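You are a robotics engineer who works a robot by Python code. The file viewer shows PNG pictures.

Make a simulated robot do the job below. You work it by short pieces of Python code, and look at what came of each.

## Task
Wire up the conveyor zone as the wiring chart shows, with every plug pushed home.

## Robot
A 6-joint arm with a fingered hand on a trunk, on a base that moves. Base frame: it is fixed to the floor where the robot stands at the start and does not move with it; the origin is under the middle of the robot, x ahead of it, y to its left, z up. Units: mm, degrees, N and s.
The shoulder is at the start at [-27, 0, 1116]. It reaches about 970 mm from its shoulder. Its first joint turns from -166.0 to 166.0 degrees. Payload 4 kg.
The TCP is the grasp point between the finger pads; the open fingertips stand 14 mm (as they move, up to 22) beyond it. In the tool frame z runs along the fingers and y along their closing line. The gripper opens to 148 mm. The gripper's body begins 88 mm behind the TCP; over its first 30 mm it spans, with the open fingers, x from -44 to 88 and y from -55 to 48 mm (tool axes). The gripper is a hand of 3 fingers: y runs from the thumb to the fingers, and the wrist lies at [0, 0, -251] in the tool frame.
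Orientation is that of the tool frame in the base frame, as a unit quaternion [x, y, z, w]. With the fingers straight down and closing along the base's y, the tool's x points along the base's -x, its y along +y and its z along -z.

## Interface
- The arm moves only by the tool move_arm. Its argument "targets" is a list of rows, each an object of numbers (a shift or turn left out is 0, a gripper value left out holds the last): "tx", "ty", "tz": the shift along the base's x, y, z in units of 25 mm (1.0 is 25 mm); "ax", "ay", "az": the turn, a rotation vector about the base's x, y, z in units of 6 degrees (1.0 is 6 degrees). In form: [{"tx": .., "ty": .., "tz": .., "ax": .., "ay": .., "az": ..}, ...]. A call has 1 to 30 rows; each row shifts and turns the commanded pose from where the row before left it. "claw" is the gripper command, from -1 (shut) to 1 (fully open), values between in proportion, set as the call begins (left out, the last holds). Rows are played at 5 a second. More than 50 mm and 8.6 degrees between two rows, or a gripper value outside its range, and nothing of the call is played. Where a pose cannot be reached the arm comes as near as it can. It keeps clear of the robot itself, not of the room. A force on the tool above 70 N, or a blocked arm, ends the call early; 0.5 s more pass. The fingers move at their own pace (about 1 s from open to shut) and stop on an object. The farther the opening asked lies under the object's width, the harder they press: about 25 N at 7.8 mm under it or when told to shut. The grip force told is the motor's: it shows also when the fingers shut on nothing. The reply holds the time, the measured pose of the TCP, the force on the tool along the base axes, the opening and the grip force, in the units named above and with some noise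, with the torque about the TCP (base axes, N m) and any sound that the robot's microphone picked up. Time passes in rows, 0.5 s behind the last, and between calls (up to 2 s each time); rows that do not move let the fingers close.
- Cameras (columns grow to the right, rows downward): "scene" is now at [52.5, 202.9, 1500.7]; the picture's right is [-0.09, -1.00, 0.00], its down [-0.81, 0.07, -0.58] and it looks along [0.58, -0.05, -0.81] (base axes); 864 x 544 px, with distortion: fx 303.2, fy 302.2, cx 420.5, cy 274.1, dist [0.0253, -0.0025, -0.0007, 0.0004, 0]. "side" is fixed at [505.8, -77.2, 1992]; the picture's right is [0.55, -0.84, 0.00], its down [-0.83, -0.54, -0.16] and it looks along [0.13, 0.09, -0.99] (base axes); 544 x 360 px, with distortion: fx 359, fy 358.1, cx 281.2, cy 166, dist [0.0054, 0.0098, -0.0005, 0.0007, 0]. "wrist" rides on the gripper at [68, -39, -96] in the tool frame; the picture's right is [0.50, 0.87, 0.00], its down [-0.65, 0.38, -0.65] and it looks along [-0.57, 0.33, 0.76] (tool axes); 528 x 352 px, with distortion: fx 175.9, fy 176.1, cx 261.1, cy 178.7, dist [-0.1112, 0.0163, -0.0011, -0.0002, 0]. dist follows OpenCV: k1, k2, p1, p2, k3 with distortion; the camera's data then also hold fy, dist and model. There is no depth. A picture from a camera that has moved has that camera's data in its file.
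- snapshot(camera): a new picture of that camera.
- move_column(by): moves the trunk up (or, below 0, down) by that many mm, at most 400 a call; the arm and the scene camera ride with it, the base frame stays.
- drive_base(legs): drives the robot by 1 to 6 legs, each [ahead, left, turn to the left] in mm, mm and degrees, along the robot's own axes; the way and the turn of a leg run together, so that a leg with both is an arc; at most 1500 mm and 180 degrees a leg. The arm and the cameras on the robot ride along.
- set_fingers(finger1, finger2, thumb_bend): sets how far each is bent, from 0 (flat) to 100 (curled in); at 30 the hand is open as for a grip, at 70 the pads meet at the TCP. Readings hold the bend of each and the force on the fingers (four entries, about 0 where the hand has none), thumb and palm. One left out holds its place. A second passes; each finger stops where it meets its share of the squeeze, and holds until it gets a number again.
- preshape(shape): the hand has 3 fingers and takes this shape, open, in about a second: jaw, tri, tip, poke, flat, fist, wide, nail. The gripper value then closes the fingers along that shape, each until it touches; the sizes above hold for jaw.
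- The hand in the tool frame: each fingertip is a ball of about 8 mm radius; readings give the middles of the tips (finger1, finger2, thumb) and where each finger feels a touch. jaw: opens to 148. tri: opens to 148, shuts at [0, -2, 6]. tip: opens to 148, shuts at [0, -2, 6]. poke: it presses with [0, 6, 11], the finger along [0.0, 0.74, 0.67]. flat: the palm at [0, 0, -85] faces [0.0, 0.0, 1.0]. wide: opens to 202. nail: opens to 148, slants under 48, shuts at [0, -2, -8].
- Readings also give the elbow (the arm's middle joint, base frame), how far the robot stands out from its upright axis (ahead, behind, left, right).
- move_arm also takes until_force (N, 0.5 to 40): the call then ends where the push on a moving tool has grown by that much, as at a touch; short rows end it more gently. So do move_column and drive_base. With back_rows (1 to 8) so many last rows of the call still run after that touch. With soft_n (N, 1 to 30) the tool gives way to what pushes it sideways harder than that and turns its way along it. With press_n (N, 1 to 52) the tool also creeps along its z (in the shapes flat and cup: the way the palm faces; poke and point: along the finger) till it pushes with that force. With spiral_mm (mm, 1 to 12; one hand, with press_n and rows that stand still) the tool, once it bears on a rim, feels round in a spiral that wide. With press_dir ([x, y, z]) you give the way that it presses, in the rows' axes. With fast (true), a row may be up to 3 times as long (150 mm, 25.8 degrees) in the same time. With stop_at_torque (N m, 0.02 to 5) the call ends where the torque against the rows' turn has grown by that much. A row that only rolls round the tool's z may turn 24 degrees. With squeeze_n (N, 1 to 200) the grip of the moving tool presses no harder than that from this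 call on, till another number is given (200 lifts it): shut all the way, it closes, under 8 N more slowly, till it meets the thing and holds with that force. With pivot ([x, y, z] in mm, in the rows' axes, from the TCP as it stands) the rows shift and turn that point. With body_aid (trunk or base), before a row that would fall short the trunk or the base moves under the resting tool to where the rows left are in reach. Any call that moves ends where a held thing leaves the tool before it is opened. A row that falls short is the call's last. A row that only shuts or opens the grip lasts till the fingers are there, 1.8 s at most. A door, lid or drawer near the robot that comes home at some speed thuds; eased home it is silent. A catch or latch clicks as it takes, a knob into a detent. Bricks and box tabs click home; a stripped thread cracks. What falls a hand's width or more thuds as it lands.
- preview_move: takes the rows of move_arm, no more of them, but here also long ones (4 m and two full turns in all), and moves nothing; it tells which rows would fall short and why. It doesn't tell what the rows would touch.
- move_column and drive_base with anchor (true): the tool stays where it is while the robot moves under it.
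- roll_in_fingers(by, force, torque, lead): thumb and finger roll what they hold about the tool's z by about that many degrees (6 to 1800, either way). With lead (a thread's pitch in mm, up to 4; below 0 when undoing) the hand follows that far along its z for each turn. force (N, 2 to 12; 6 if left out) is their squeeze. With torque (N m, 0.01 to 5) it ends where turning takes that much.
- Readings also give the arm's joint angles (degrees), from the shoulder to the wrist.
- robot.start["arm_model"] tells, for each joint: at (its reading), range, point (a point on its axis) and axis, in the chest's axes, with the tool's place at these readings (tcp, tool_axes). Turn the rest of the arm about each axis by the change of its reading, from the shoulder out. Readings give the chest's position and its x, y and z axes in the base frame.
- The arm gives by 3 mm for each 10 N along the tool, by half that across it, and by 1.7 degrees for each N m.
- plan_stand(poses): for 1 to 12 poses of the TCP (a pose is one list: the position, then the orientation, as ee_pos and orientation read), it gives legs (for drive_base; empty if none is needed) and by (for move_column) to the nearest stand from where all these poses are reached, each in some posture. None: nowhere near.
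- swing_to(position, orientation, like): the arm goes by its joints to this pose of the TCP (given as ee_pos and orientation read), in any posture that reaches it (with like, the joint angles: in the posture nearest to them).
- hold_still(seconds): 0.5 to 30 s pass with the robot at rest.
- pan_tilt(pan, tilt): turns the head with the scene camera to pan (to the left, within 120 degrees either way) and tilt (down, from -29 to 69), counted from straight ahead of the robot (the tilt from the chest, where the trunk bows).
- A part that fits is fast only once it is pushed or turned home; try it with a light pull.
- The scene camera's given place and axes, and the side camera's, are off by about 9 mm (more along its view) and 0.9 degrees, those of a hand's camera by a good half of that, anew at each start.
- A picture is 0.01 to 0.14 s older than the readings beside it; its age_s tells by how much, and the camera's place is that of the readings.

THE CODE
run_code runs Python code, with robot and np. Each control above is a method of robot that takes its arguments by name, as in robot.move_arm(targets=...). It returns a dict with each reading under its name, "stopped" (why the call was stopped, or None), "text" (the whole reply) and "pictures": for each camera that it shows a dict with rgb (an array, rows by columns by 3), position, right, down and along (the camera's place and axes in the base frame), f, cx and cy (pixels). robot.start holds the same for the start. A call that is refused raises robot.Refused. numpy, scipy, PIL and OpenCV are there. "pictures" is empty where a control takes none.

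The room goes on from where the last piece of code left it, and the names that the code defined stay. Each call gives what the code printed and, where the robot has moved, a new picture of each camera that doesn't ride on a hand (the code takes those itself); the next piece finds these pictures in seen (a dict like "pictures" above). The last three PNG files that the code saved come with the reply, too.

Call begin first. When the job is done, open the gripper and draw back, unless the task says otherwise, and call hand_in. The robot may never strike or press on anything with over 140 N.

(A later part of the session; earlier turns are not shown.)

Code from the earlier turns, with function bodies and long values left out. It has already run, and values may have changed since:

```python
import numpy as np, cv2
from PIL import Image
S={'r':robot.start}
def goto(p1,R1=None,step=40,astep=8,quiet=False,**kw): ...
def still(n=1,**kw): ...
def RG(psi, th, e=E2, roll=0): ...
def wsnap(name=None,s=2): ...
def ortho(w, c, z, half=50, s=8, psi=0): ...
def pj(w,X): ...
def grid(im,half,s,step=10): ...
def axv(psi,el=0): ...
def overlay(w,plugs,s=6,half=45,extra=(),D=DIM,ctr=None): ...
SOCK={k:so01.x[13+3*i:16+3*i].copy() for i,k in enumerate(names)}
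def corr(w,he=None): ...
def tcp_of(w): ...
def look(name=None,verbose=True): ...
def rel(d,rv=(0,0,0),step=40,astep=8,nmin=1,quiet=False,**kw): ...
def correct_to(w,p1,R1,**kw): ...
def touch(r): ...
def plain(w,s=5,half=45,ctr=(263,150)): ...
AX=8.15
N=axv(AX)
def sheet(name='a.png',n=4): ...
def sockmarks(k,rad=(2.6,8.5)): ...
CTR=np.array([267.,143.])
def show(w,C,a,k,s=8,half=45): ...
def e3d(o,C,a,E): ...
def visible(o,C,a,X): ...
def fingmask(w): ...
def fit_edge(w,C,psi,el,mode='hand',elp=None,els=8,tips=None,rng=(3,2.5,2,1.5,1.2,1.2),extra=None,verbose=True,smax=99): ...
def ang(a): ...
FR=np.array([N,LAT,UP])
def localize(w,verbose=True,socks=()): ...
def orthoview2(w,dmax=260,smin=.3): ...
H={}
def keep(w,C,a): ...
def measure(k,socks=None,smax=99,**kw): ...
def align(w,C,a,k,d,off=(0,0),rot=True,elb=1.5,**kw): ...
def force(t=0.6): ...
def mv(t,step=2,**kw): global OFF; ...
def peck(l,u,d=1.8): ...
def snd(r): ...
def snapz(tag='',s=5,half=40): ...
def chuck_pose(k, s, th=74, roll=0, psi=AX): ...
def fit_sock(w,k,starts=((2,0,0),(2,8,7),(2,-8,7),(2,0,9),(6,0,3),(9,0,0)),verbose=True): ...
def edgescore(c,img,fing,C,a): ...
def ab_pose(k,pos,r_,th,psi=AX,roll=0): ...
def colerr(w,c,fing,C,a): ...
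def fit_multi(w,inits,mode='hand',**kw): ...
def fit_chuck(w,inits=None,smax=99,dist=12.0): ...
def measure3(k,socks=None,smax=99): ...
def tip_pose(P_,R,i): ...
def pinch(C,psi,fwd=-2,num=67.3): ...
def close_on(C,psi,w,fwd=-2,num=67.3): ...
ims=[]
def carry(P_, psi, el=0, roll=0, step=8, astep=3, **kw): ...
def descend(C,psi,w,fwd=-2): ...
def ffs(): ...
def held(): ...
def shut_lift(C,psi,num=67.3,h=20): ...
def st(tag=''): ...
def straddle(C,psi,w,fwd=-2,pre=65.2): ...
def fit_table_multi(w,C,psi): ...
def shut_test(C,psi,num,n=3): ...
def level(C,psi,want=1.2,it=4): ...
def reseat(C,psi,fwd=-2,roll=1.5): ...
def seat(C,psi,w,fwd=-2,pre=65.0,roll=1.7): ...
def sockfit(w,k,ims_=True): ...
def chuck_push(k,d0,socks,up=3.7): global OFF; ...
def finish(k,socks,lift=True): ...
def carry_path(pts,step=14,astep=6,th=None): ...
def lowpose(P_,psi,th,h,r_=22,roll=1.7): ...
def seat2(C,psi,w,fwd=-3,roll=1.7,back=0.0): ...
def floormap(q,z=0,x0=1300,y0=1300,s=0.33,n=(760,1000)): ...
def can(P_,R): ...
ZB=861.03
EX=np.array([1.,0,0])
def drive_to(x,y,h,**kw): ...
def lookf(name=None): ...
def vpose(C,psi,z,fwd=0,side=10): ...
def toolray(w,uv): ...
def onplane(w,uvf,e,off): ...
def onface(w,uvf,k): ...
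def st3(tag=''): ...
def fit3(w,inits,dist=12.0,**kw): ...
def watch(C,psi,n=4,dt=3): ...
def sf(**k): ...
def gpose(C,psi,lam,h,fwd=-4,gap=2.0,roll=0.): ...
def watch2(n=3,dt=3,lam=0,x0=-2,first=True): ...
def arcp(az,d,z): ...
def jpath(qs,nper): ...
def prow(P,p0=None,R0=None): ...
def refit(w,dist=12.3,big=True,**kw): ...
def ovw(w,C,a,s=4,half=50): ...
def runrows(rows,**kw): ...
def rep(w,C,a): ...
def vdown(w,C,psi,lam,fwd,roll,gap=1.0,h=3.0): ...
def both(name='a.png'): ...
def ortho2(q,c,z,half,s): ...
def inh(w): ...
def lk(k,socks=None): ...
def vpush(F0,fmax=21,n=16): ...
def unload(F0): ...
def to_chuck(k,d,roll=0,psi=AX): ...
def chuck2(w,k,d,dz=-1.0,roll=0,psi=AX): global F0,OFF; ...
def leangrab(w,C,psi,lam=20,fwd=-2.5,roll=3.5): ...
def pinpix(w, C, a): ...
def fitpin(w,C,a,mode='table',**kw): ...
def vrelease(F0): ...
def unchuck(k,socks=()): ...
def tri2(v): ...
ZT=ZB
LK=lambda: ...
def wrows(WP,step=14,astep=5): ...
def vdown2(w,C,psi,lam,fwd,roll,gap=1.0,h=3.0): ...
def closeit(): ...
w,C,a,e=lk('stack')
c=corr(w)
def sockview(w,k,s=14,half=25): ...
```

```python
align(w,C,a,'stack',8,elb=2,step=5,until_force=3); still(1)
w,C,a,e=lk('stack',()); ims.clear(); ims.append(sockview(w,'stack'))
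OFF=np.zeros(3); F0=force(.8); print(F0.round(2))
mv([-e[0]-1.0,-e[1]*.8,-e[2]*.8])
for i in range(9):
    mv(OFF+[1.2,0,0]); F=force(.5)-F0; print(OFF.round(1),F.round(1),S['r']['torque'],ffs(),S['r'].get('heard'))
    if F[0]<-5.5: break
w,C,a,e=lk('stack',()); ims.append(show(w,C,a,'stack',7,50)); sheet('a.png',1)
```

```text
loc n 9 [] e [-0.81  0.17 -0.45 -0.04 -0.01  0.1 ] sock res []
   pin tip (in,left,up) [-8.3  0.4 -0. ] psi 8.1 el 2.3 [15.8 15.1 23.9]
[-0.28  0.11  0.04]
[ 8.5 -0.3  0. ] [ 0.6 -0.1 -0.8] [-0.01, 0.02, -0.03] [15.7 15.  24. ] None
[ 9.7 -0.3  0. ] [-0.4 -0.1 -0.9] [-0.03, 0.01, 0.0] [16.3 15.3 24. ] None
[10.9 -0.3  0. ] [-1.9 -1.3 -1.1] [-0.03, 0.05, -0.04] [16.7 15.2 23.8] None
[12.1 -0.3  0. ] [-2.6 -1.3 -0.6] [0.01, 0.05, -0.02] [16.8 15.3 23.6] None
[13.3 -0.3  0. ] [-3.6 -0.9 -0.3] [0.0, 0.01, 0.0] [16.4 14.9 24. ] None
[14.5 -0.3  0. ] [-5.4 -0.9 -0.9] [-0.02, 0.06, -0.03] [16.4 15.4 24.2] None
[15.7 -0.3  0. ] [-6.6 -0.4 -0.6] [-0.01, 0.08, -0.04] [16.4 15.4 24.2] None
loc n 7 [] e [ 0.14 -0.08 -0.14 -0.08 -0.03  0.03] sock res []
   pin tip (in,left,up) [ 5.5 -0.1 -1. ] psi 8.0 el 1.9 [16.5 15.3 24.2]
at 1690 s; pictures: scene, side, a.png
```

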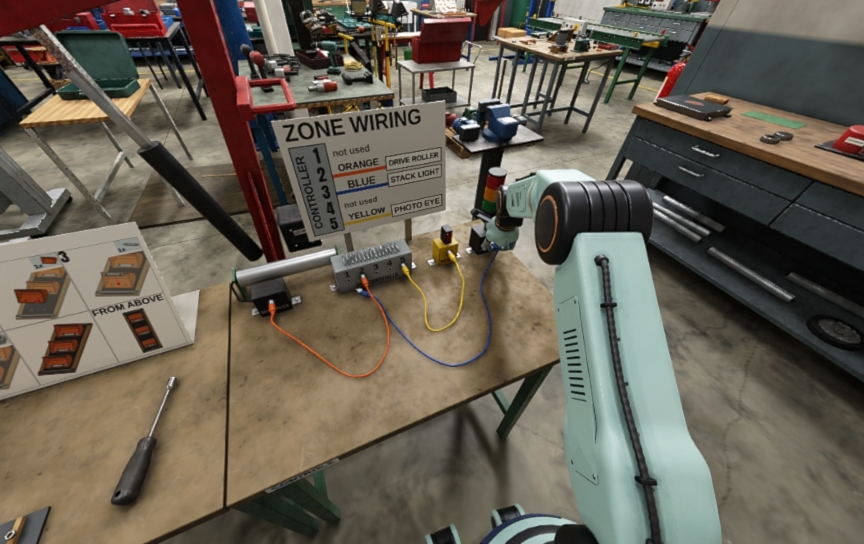

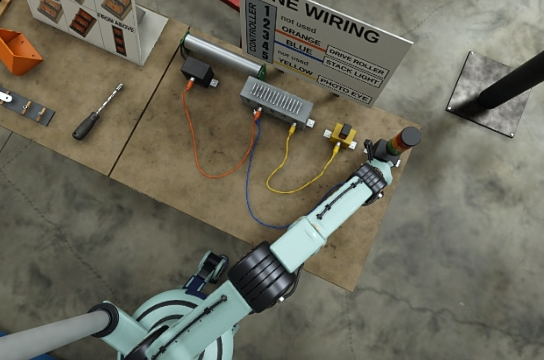

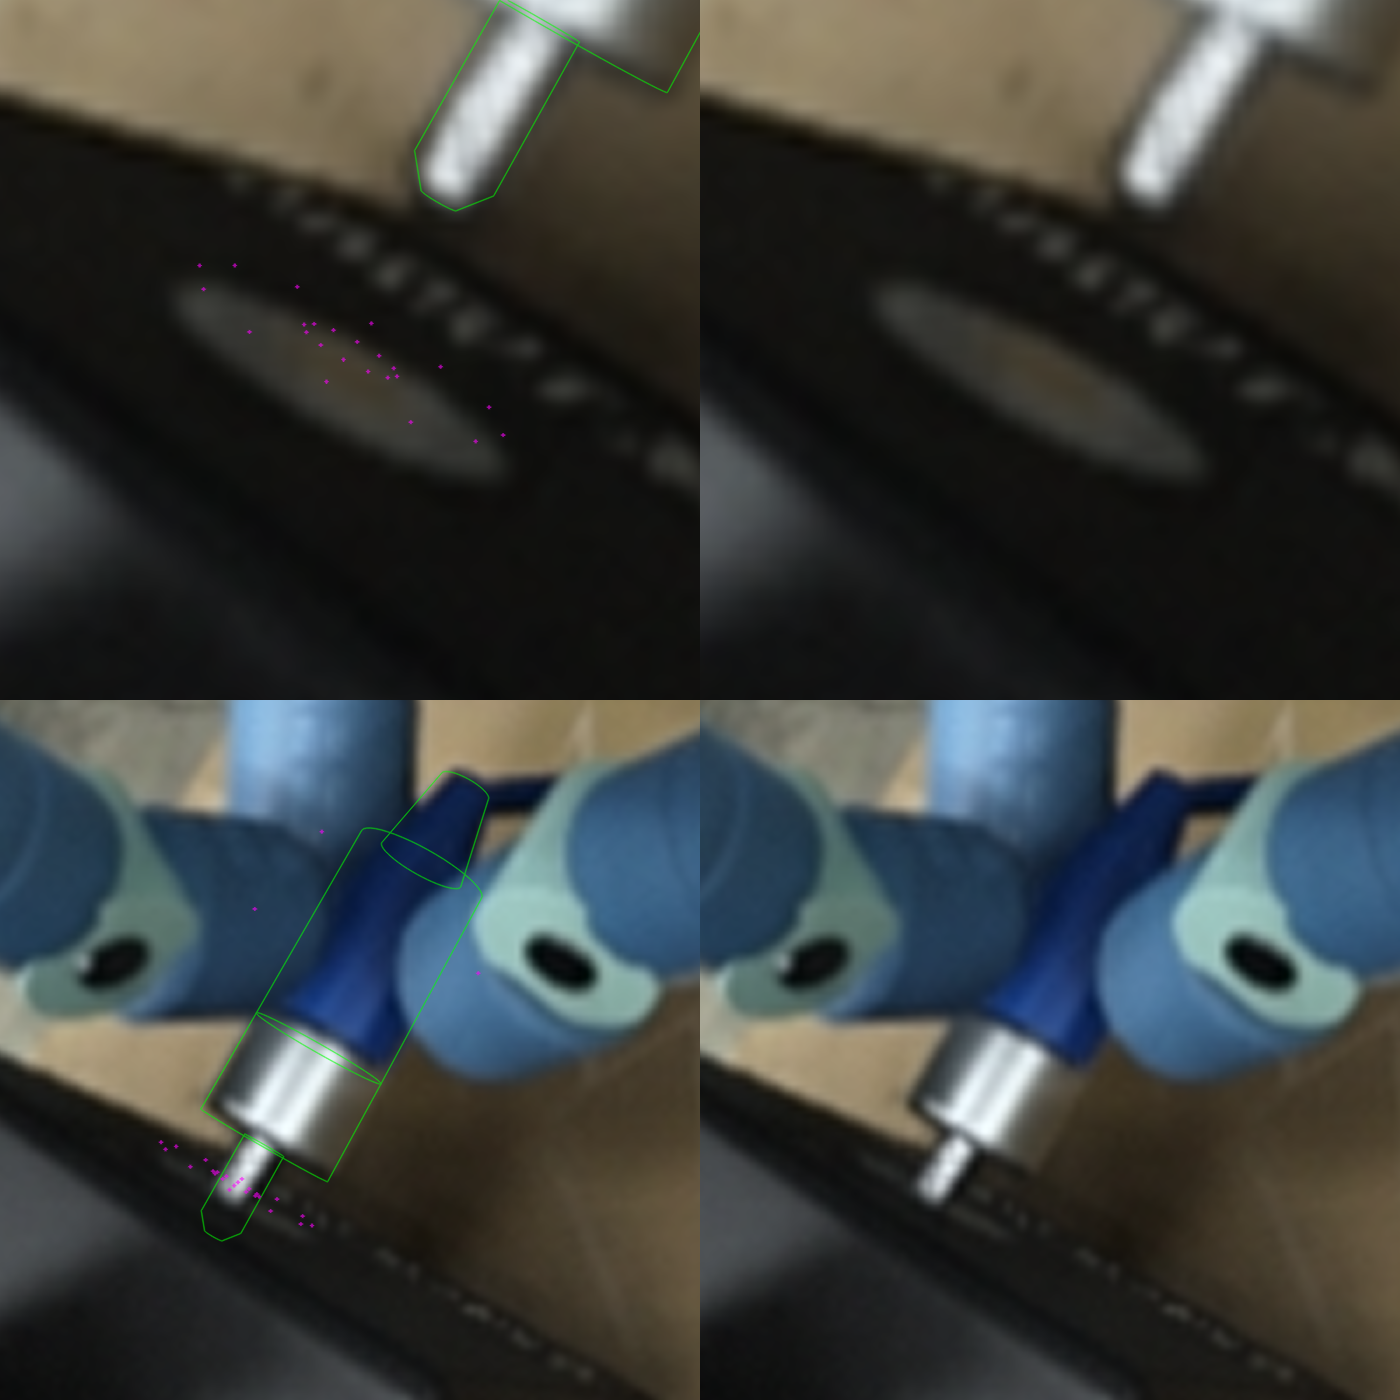

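```python
snap=vpush(F0,fmax=18.5); print(snap)
w,C,a,e=lk('stack',()); ims.clear(); ims.append(show(w,C,a,'stack',5,45))
if snap:
    vrelease(F0)
    w=localize(wsnap(),True,()); C,a,d,sc_=sockfit(w,'stack')
sheet('a.png',1)
```

```text
[17.2 -0.4 -0. ] [-8.7  0.1 -0.8] [16.1 15.4 24.7] None ['touch: [[3.5, 4.9, 12.0], [-6.3, 3.8, 5.6], [0.0, -8.5, 9.0]]']
[18.7 -0.4 -0.2] [-10.    0.1  -0.3] [16.3 15.4 24.8] None ['touch: [[3.7, 5.5, 12.3], [-5.7, 4.7, 5.7], [-0.2, -8.6, 9.1]]']
[20.2 -0.4 -0.3] [-12.7   0.7  -0.4] [16.  15.4 25.3] None ['touch: [[3.7, 4.9, 12.3], [-5.3, 5.1, 5.8], [-0.5, -9.4, 8.7]]']
[21.7 -0.2 -0.3] [-15.4   0.4  -0.5] [16.3 15.5 25.5] None ['touch: [[3.6, 5.1, 12.8], [-7.3, 4.4, 6.1], [-0.3, -9.0, 10.2]]']
[23.2 -0.2 -0.4] [-17.5   1.1  -0.8] [17.  16.6 26.3] None ['touch: [[3.4, 5.2, 12.6], [-7.1, 5.4, 6.8], [-0.5, -9.0, 9.2]]']
[24.7  0.1 -0.6] [-19.7   1.   -0. ] [17.  16.9 26.5] None ['touch: [[3.3, 5.1, 11.4], [-7.5, 5.0, 7.0], [-0.4, -8.9, 8.4]]']
False
loc n 6 [] e [-0.08 -0.39  0.03 -0.12 -0.01  0.07] sock res []
   pin tip (in,left,up) [ 9.2  0.3 -1.9] psi 8.0 el 1.4 [17.  17.  26.6]
at 1697 s; pictures: scene, side, a.png
```

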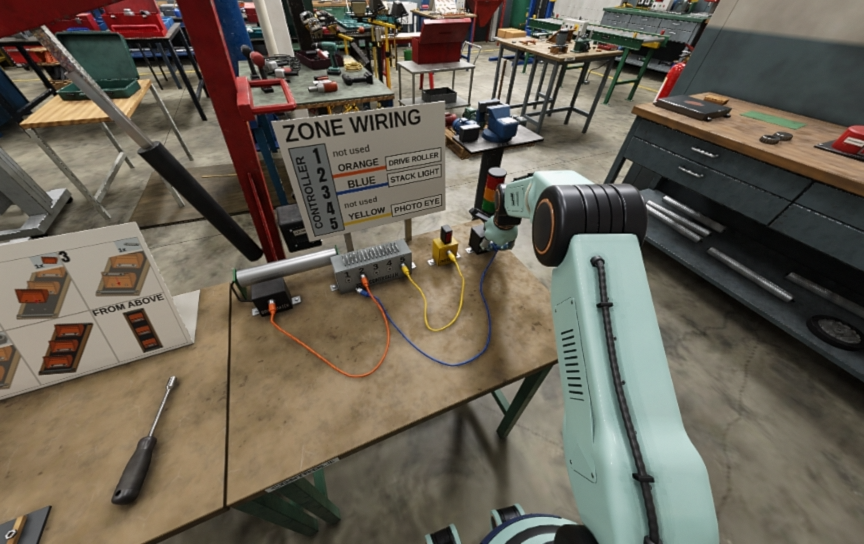

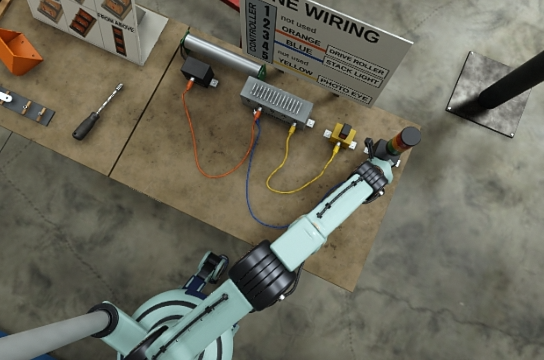

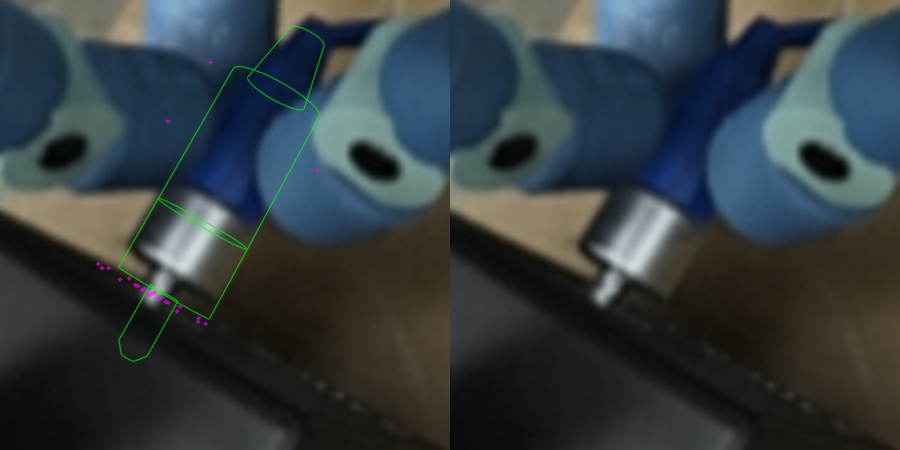

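```python
for i in range(3):
    r=mv(OFF+[1.0,0.1,0]); h=r.get('heard'); F=force(.5)-F0; h=h or S['r'].get('heard'); print(OFF.round(1),F.round(1),ffs(),h,touch(S['r']))
    if F[0]<-22.5 or h or abs(F[2])>4: break
w,C,a,e=lk('stack',()); Image.fromarray(show(w,C,a,'stack',7,50)).save('a.png')
```

```text
[25.7  0.2 -0.6] [-19.2   1.   -0.5] [16.9 16.7 26.4] None ['touch: [[3.3, 4.9, 10.5], [-7.8, 4.4, 7.4], [-0.7, -8.7, 7.6]]']
[26.7  0.3 -0.6] [-20.7   1.6  -0.9] [17.  17.  26.8] None ['touch: [[2.4, 5.3, 11.5], [-7.7, 5.1, 6.8], [-1.1, -8.8, 8.2]]']
[27.7  0.4 -0.6] [-22.6   1.2   0.7] [17.  17.2 27.1] None ['touch: [[2.1, 5.1, 11.0], [-9.6, 4.7, 7.3], [-0.9, -9.3, 8.2]]']
loc n 5 [] e [-0.12 -0.65 -0.71 -0.02 -0.03  0.03] sock res []
   pin tip (in,left,up) [10.6  0.5 -2.3] psi 7.9 el 1.2 [17.  17.3 27. ]
at 1700 s; pictures: scene, side, a.png
```

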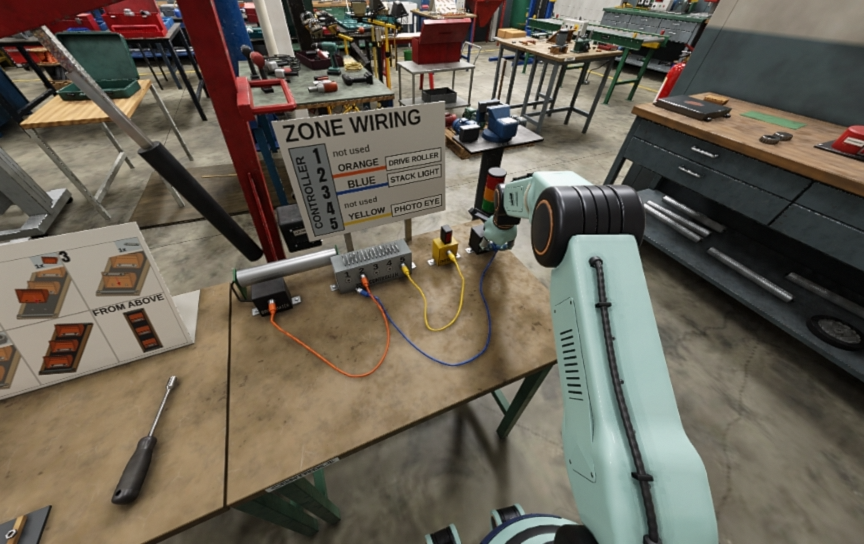

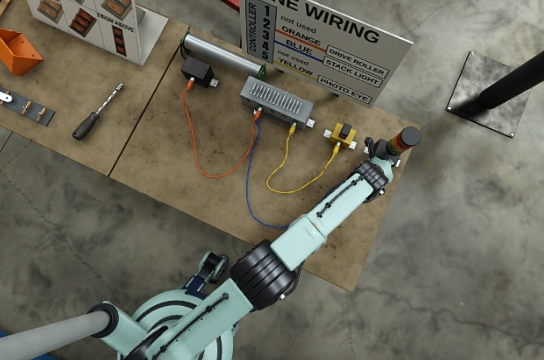

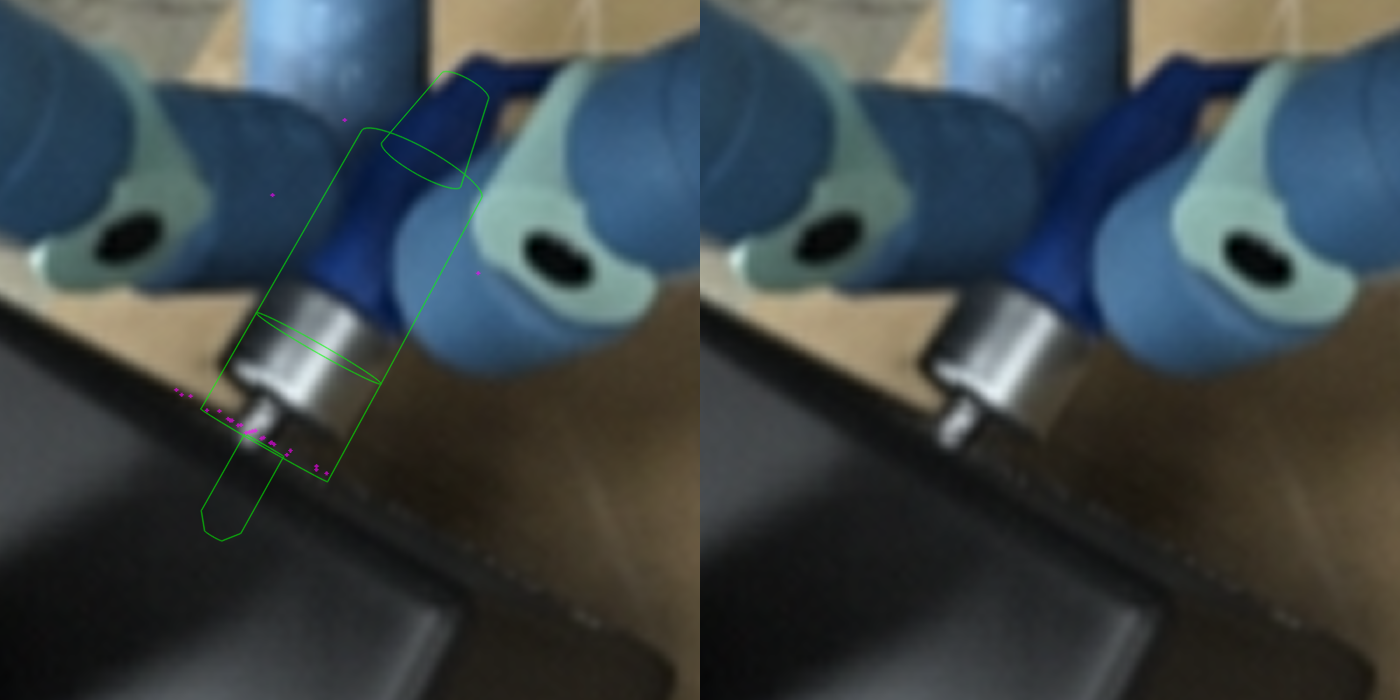

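```python
unload(F0); w,C,a,e=lk('stack',()); ims.clear(); ims.append(show(w,C,a,'stack',7,50)); print(S['r']['torque']); sheet('a.png',1)
```

```text
[24.7  0.6 -0.6] [-16.5   1.6  -1.3] None
[21.7  1.  -0.9] [-9.7 -0.2 -0.7] None
[18.7  1.  -1.1] [-4.  -0.8 -0.1] None
[17.5  0.8 -1.1] [-0.6 -0.6  0. ] None
loc n 7 [] e [-0.42 -0.83  0.04 -0.08 -0.02  0.01] sock res []
   pin tip (in,left,up) [ 9.4  1.1 -1.1] psi 8.0 el 2.0 [16.2 16.4 24.7]
[0.0, 0.03, -0.01]
at 1705 s; pictures: scene, side, a.png
```

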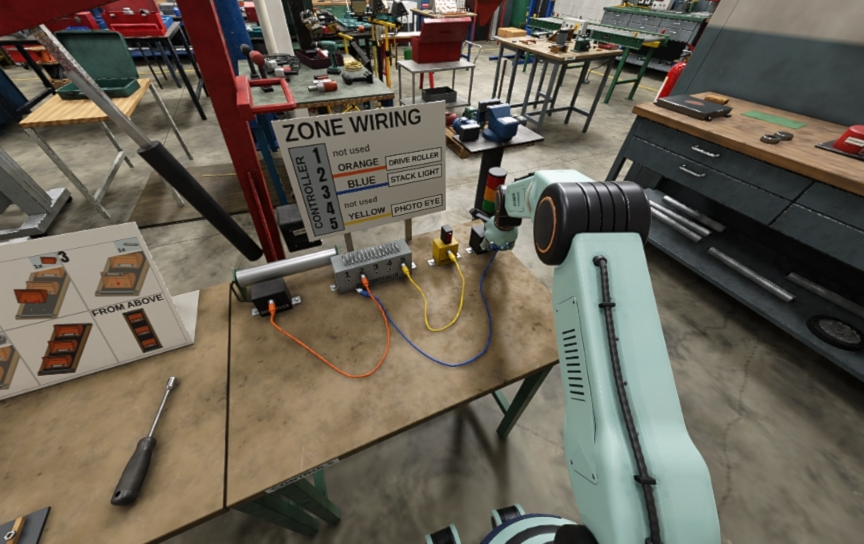

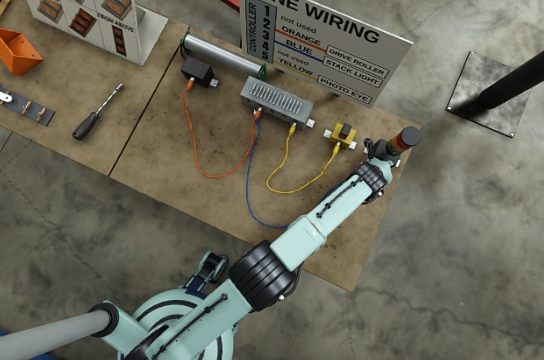

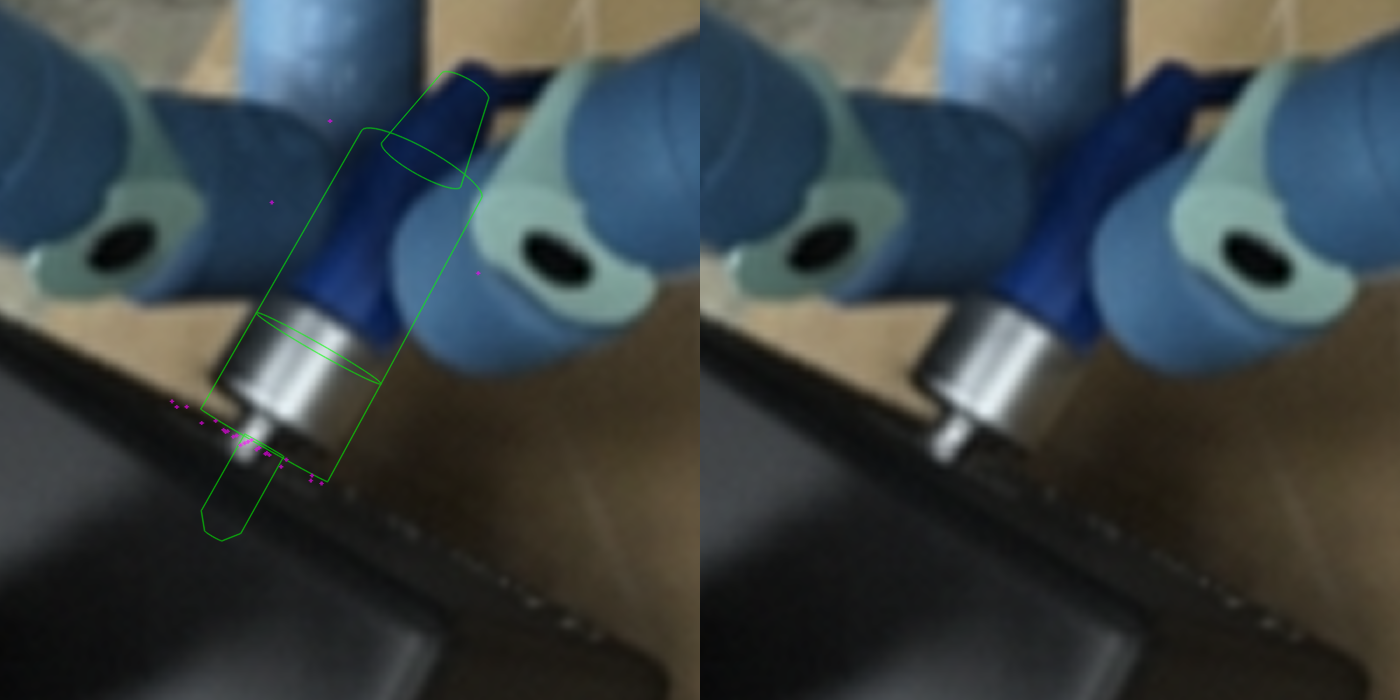

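```python
mv(OFF+[0,-.7,0]); sf(finger1=69,finger2=62,thumb_bend=58); print(S['r']['contact_force'],S['r'].get('heard'))
mv(OFF+[0,-4,1],step=4); print((force(.5)-F0).round(1),ffs())
mv(OFF+[-4,-1,6],step=3); mv(OFF+[-18,0,14],step=6); print((force(.5)-F0).round(1),ffs())
w=localize(wsnap(),True,()); ims.clear(); C,a,d,sc_=sockfit(w,'stack'); sheet('a.png',1)
```

```text
{'finger1': 69, 'finger2': 62, 'thumb_bend': 58} [69.0, 62.0, 57.0] [[7.6, 6.6, 6.2], [-20.0, 12.2, 6.5], [0.0, -32.1, 6.5]] [5.9 0.  0. ]
[-0.1, -5.9, 1.5] None
[-0.2 -1.1  0.4] [0.1 0.  0. ]
[ 0.1 -0.5 -0.1] [0. 0. 0.]
loc n 6 [] e [-0.75 -0.46 -0.25 -0.1  -0.    0.02] sock res []
stack pin depth 5.9 psi 5.9 el 5.0 score 2.09
at 1712 s; pictures: scene, side, a.png
```

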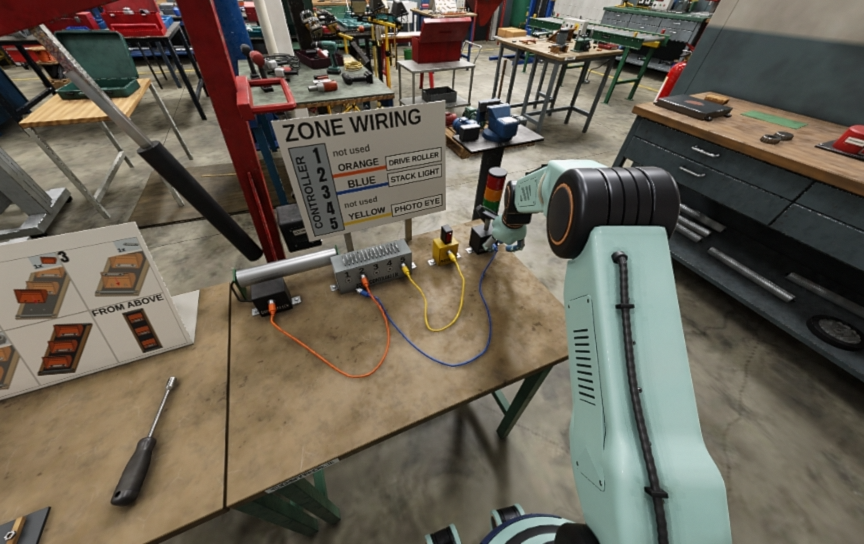

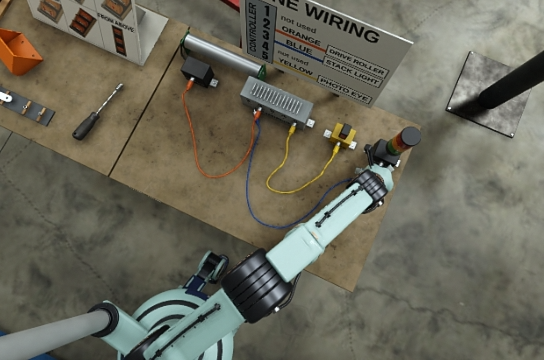

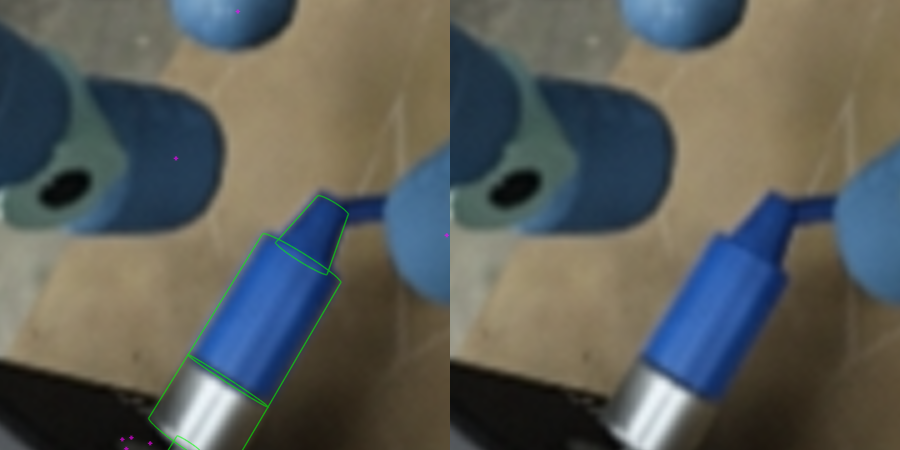

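```python
rel(-N*12+[0,0,18],step=10,quiet=True)
to_chuck('stack',5.5,roll=12); st3(); print(S['r']['joint angles'])
w=localize(wsnap(),True,()); ims.clear(); C,a,d,sc_=sockfit(w,'stack'); rep(w,C,a); sheet('a.png',1); Image.fromarray(w['rgb'][::-1,::-1]).resize((1056,704),Image.BICUBIC).save('w.png')
```

```text
[0. 0. 0.] None
[0. 0. 0.] None
 1716.0 F [-0.8, 0.5, 0.3] ff [0. 0. 0.] bend [59.0, 59.0, 59.0] tips [[24.5, 13.0, 6.6], [-24.9, 14.0, 6.3], [0.1, -28.8, 5.4]] z [77.2 35.7 46.6] None
[29.6, 49.6, 0.0, 87.1, 112.3, 44.0, -66.1]
loc n 2 [] e [ 1.11 -0.22 -0.03 -0.01 -0.12 -0.  ] sock res []
stack pin depth 6.3 psi 7.6 el 5.2 score 2.22
   axial [ 13.3 -10.6 -10.7] left [ -5.1 -22.7  25.7] z [77.5 36.  46.9]
at 1716 s; pictures: scene, side, a.png, w.png
```

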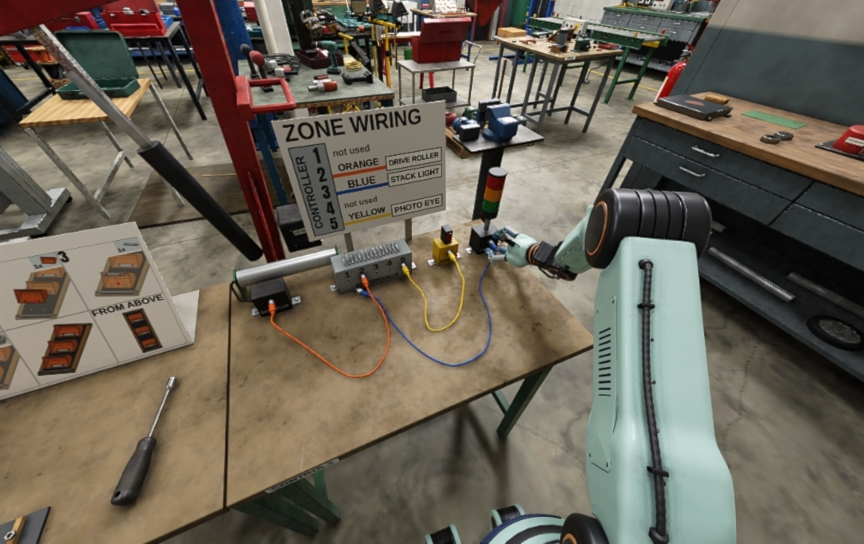

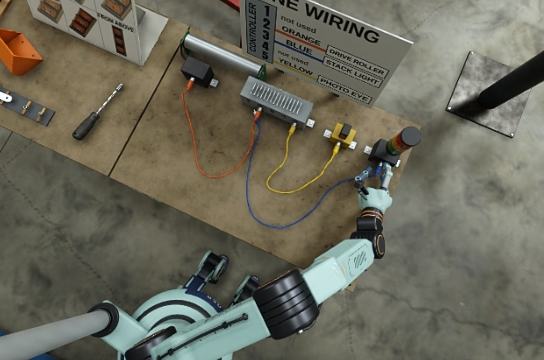

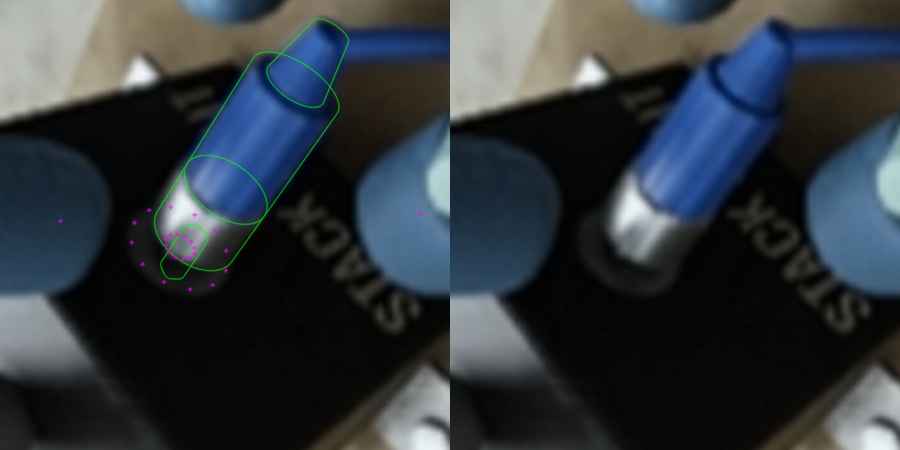

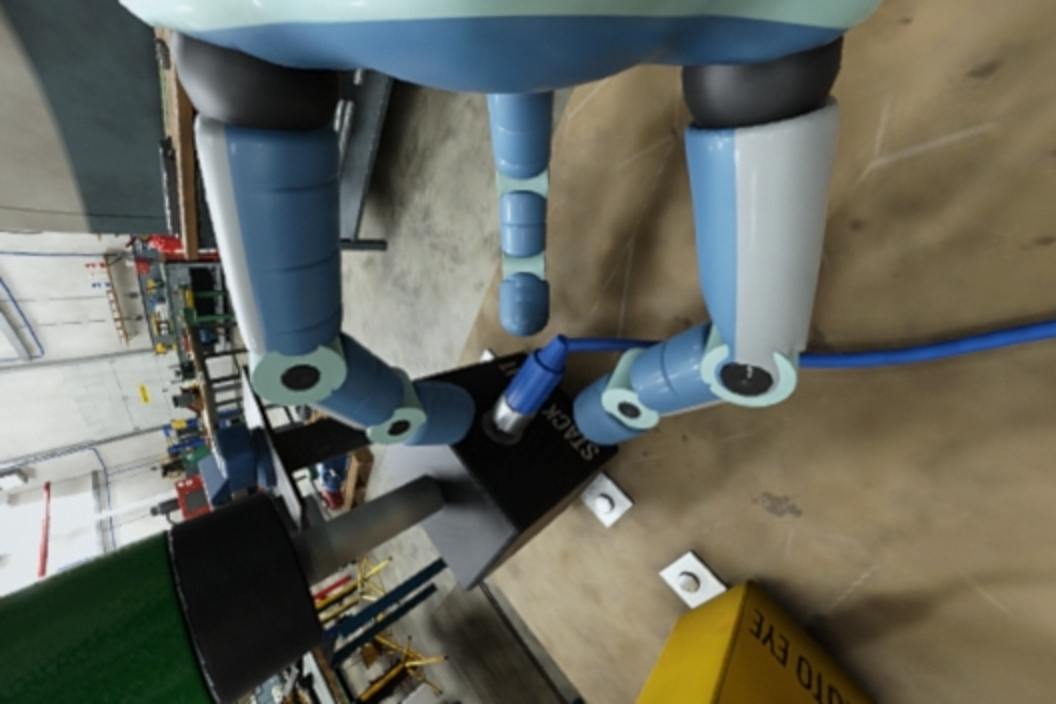

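```python
def chuck3(w,k,d,dz=-1.0,roll=0,psi=AX,sq=15,fmax=26,th=72):
    global OFF,F0
    p1,R1=chuck_pose(k,34-d,th,roll,psi); correct_to(w,p1+[0,0,dz],R1,step=3,astep=4,quiet=True,claw=-0.55); still(1); F0=force(.6); print('F0',F0.round(1),ffs())
    OFF=np.zeros(3); still(2,claw=-0.68)
    still(4,claw=-1,squeeze_n=sq); F=force(.5)-F0; print('closed',F.round(1),ffs(),S['r']['fingertips'],touch(S['r']))
    if ffs().min()<4: return False
    snap=False
    for i in range(20):
        lat=np.clip(F[1:]*0.3,-.8,.8)
        r=mv(OFF+[2.0 if F[0]>-9 else 1.3,*lat]); h=r.get('heard'); F=force(.5)-F0; h=h or S['r'].get('heard'); print(OFF.round(1),F.round(1),ffs(),h)
        snap=snap or bool(h)
        if F[0]<-fmax or (snap and not h and F[0]<-19) or ffs().min()<4: break
    return snap
print(chuck3(w,'stack',5.8,dz=-1.0,roll=16))
w=localize(wsnap(),True,()); Image.fromarray(plain(w,8,45,CTR)).save('a.png')
```

```text
F0 [0.1 0.4 0.2] [0.1 0.  0. ]
closed [ 1.5 -0.3  1.2] [13.  12.9 13.7] [[9.5, 5.9, 6.0], [-11.6, 6.8, 4.9], [0.0, -14.3, 5.3]] ['touch: [[6.4, 3.5, 6.6], [-7.2, 4.8, 4.5], [-0.9, -8.3, 4.3]]']
[ 2.  -0.1  0.4] [-1.3  0.3  0.5] [12.8 13.4 14.6] None
[ 4.  -0.   0.5] [-5.  -0.3  0.5] [13.  14.3 15.6] None
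[ 6.  -0.1  0.6] [-9.2  0.1  0.5] [13.  15.1 16.7] None
[ 7.3 -0.1  0.8] [-11.3   0.2   0.1] [12.9 15.6 17.1] None
[ 8.6 -0.   0.8] [-12.6  -0.3   0.7] [13.7 15.6 17.2] None
[ 9.9 -0.1  1. ] [-9.5 -0.3  0.5] [13.  15.6 17.1] snap
[11.2 -0.2  1.2] [-10.3   0.1   0.6] [12.4 15.4 17.6] None
[12.5 -0.1  1.4] [-11.4  -0.2   0.5] [12.5 15.8 17.5] None
[13.8 -0.2  1.5] [-14.2   0.1   0.4] [12.4 15.7 18. ] None
[15.1 -0.2  1.7] [-17.4  -0.8   0.3] [14.6 16.5 18.1] None
[16.4 -0.4  1.8] [-17.4   0.4   0.9] [15.2 16.3 16.3] None
[17.7 -0.3  2. ] [-19.5  -0.3   0.5] [17.3 16.6 16.3] None
True
loc n 0 [] e [-0.87 -0.33 -0.2   0.    0.    0.  ] sock res []
at 1734 s; pictures: scene, side, a.png
```

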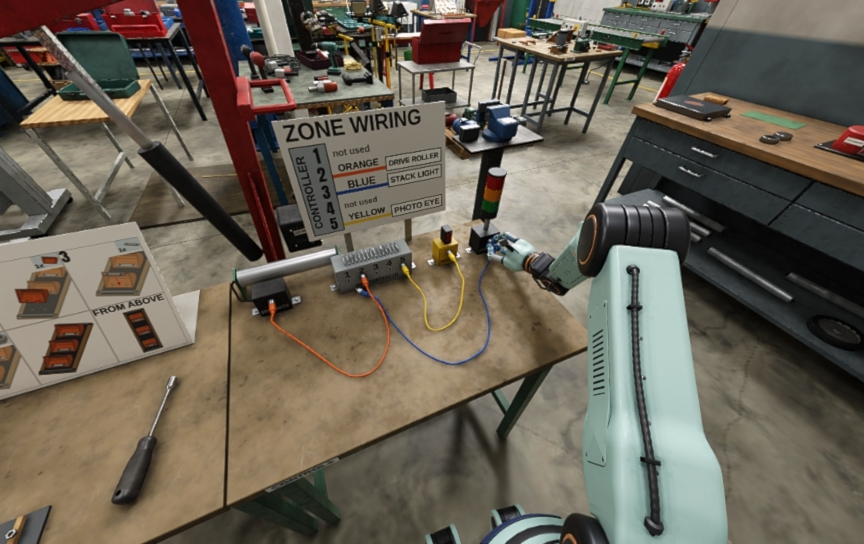

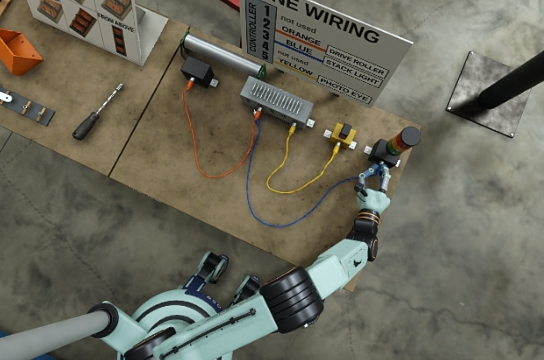

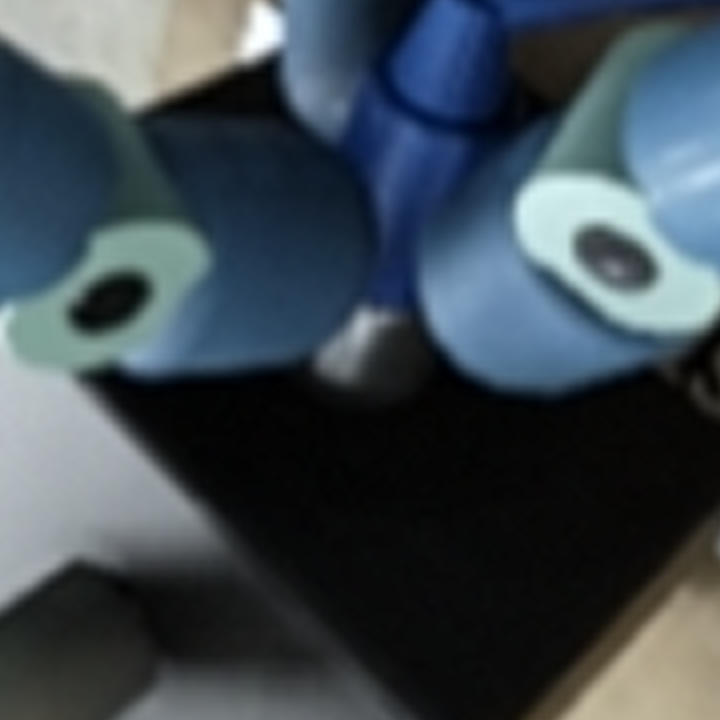

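```python
ims.clear(); unload(F0); still(3,claw=-0.55); st3('open')
w=localize(wsnap(),True,()); C,a,d,sc_=sockfit(w,'stack')
mv(OFF+[-5,0,0],step=3); still(2,claw=-0.42)
p1,R1=chuck_pose('stack',32,64,10); goto(p1+[0,0,5],R1,step=4,astep=4,quiet=True); print(ffs())
p1,R1=chuck_pose('stack',40,55,8); goto(p1+[0,0,34],R1,step=8,astep=5,quiet=True); print(ffs())
goto(SOCK['stack']-N*50+[0,8,30],RG(AX,22,EX,-15),step=10,astep=6,quiet=True,claw=-0.6,squeeze_n=200); still(1)
w=localize(wsnap(),True,()); C,a,d,sc_=sockfit(w,'stack'); sheet('a.png',1)
```

```text
[14.7 -0.1  2.4] [-13.8   0.3   0.3] None
[11.7 -0.   2.5] [-8.7 -1.   0.5] None
[10.5 -0.3  2.7] [-6.2 -1.6  1.8] None
[ 9.3 -0.7  3.1] [-3.3 -1.2 -0.3] None
[ 8.1 -1.   3. ] [-2.6  0.4  0.1] None
[ 6.9 -0.9  3.1] [-0.4 -0.3 -0.5] None
open 1741.6 F [0.5, -0.2, -0.9] ff [0.  0.  0.1] bend [61.0, 61.0, 61.0] tips [[21.0, 12.1, 5.8], [-22.2, 11.6, 6.2], [-0.8, -24.6, 6.2]] z [74.7 34.3 46.3] None
loc n 0 [] e [-0.19  0.02 -0.3   0.    0.    0.  ] sock res []
stack pin depth 8.1 psi 10.4 el 0.1 score 2.06
[0.1 0.1 0.1]
[0.  0.  0.1]
loc n 11 [] e [-0.92 -0.7   0.39 -0.07  0.02  0.05] sock res []
stack pin depth 10.6 psi 9.1 el 1.5 score 1.95
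at 1749 s; pictures: scene, side, a.png
```

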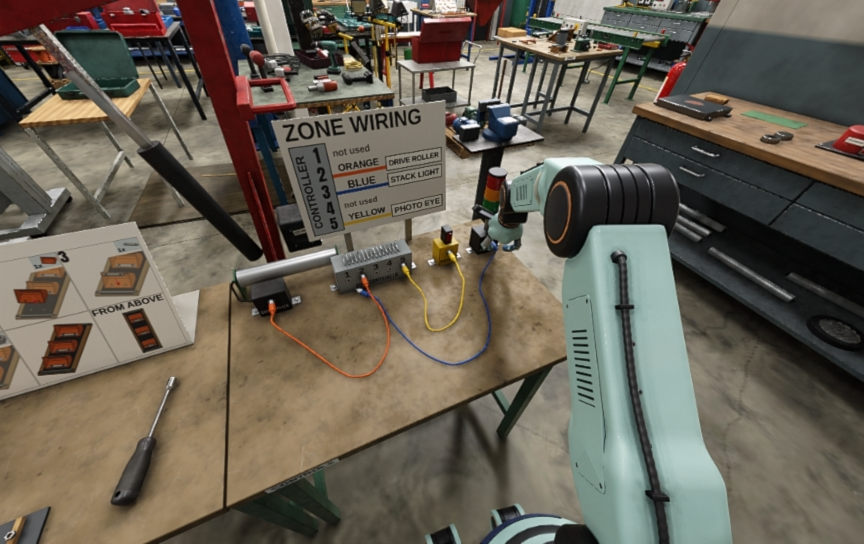

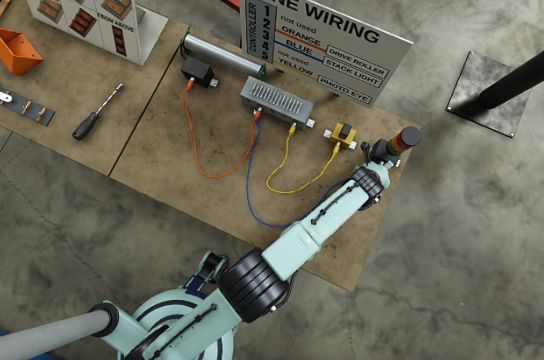

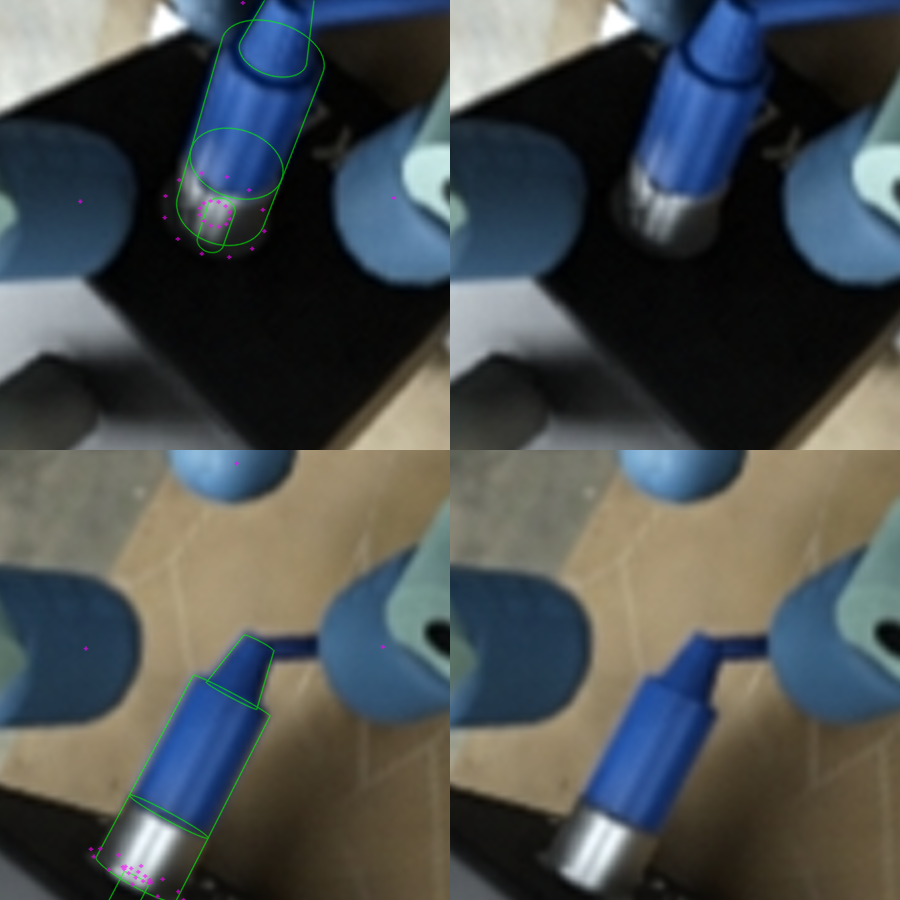

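```python
rel(-N*40+[0,0,60],step=15,quiet=True)
goto([660,-80,1000],RG(10,10,EX,0),step=25); goto([610,90,975],RG(20,5,EX,0),step=25,claw=0.6); still(1)
w=look('w.png'); Image.fromarray(grid(ortho(w,(630,90),ZB+3,160,3,0),160,3,20)).save('a.png')
```

```text
t 1752.2 pos [658.9, -81.2, 1000.9] q [0.993, 0.085, 0.085, -0.007] F [0.0, -0.9, 0.0] T [0.01, 0.02, 0.03] w 29.6 gf 0.1 stop None
t 1754.2 pos [611.1, 91.7, 975.5] q [0.984, 0.172, 0.043, -0.007] F [-0.7, -0.5, 0.1] T [0.0, 0.01, 0.0] w 117.9 gf 0.1 stop None
loc n 129 [] e [-0.35 -0.47 -0.69 -0.05  0.05 -0.02] sock res []
at 1755 s; pictures: scene, side, w.png, a.png
```

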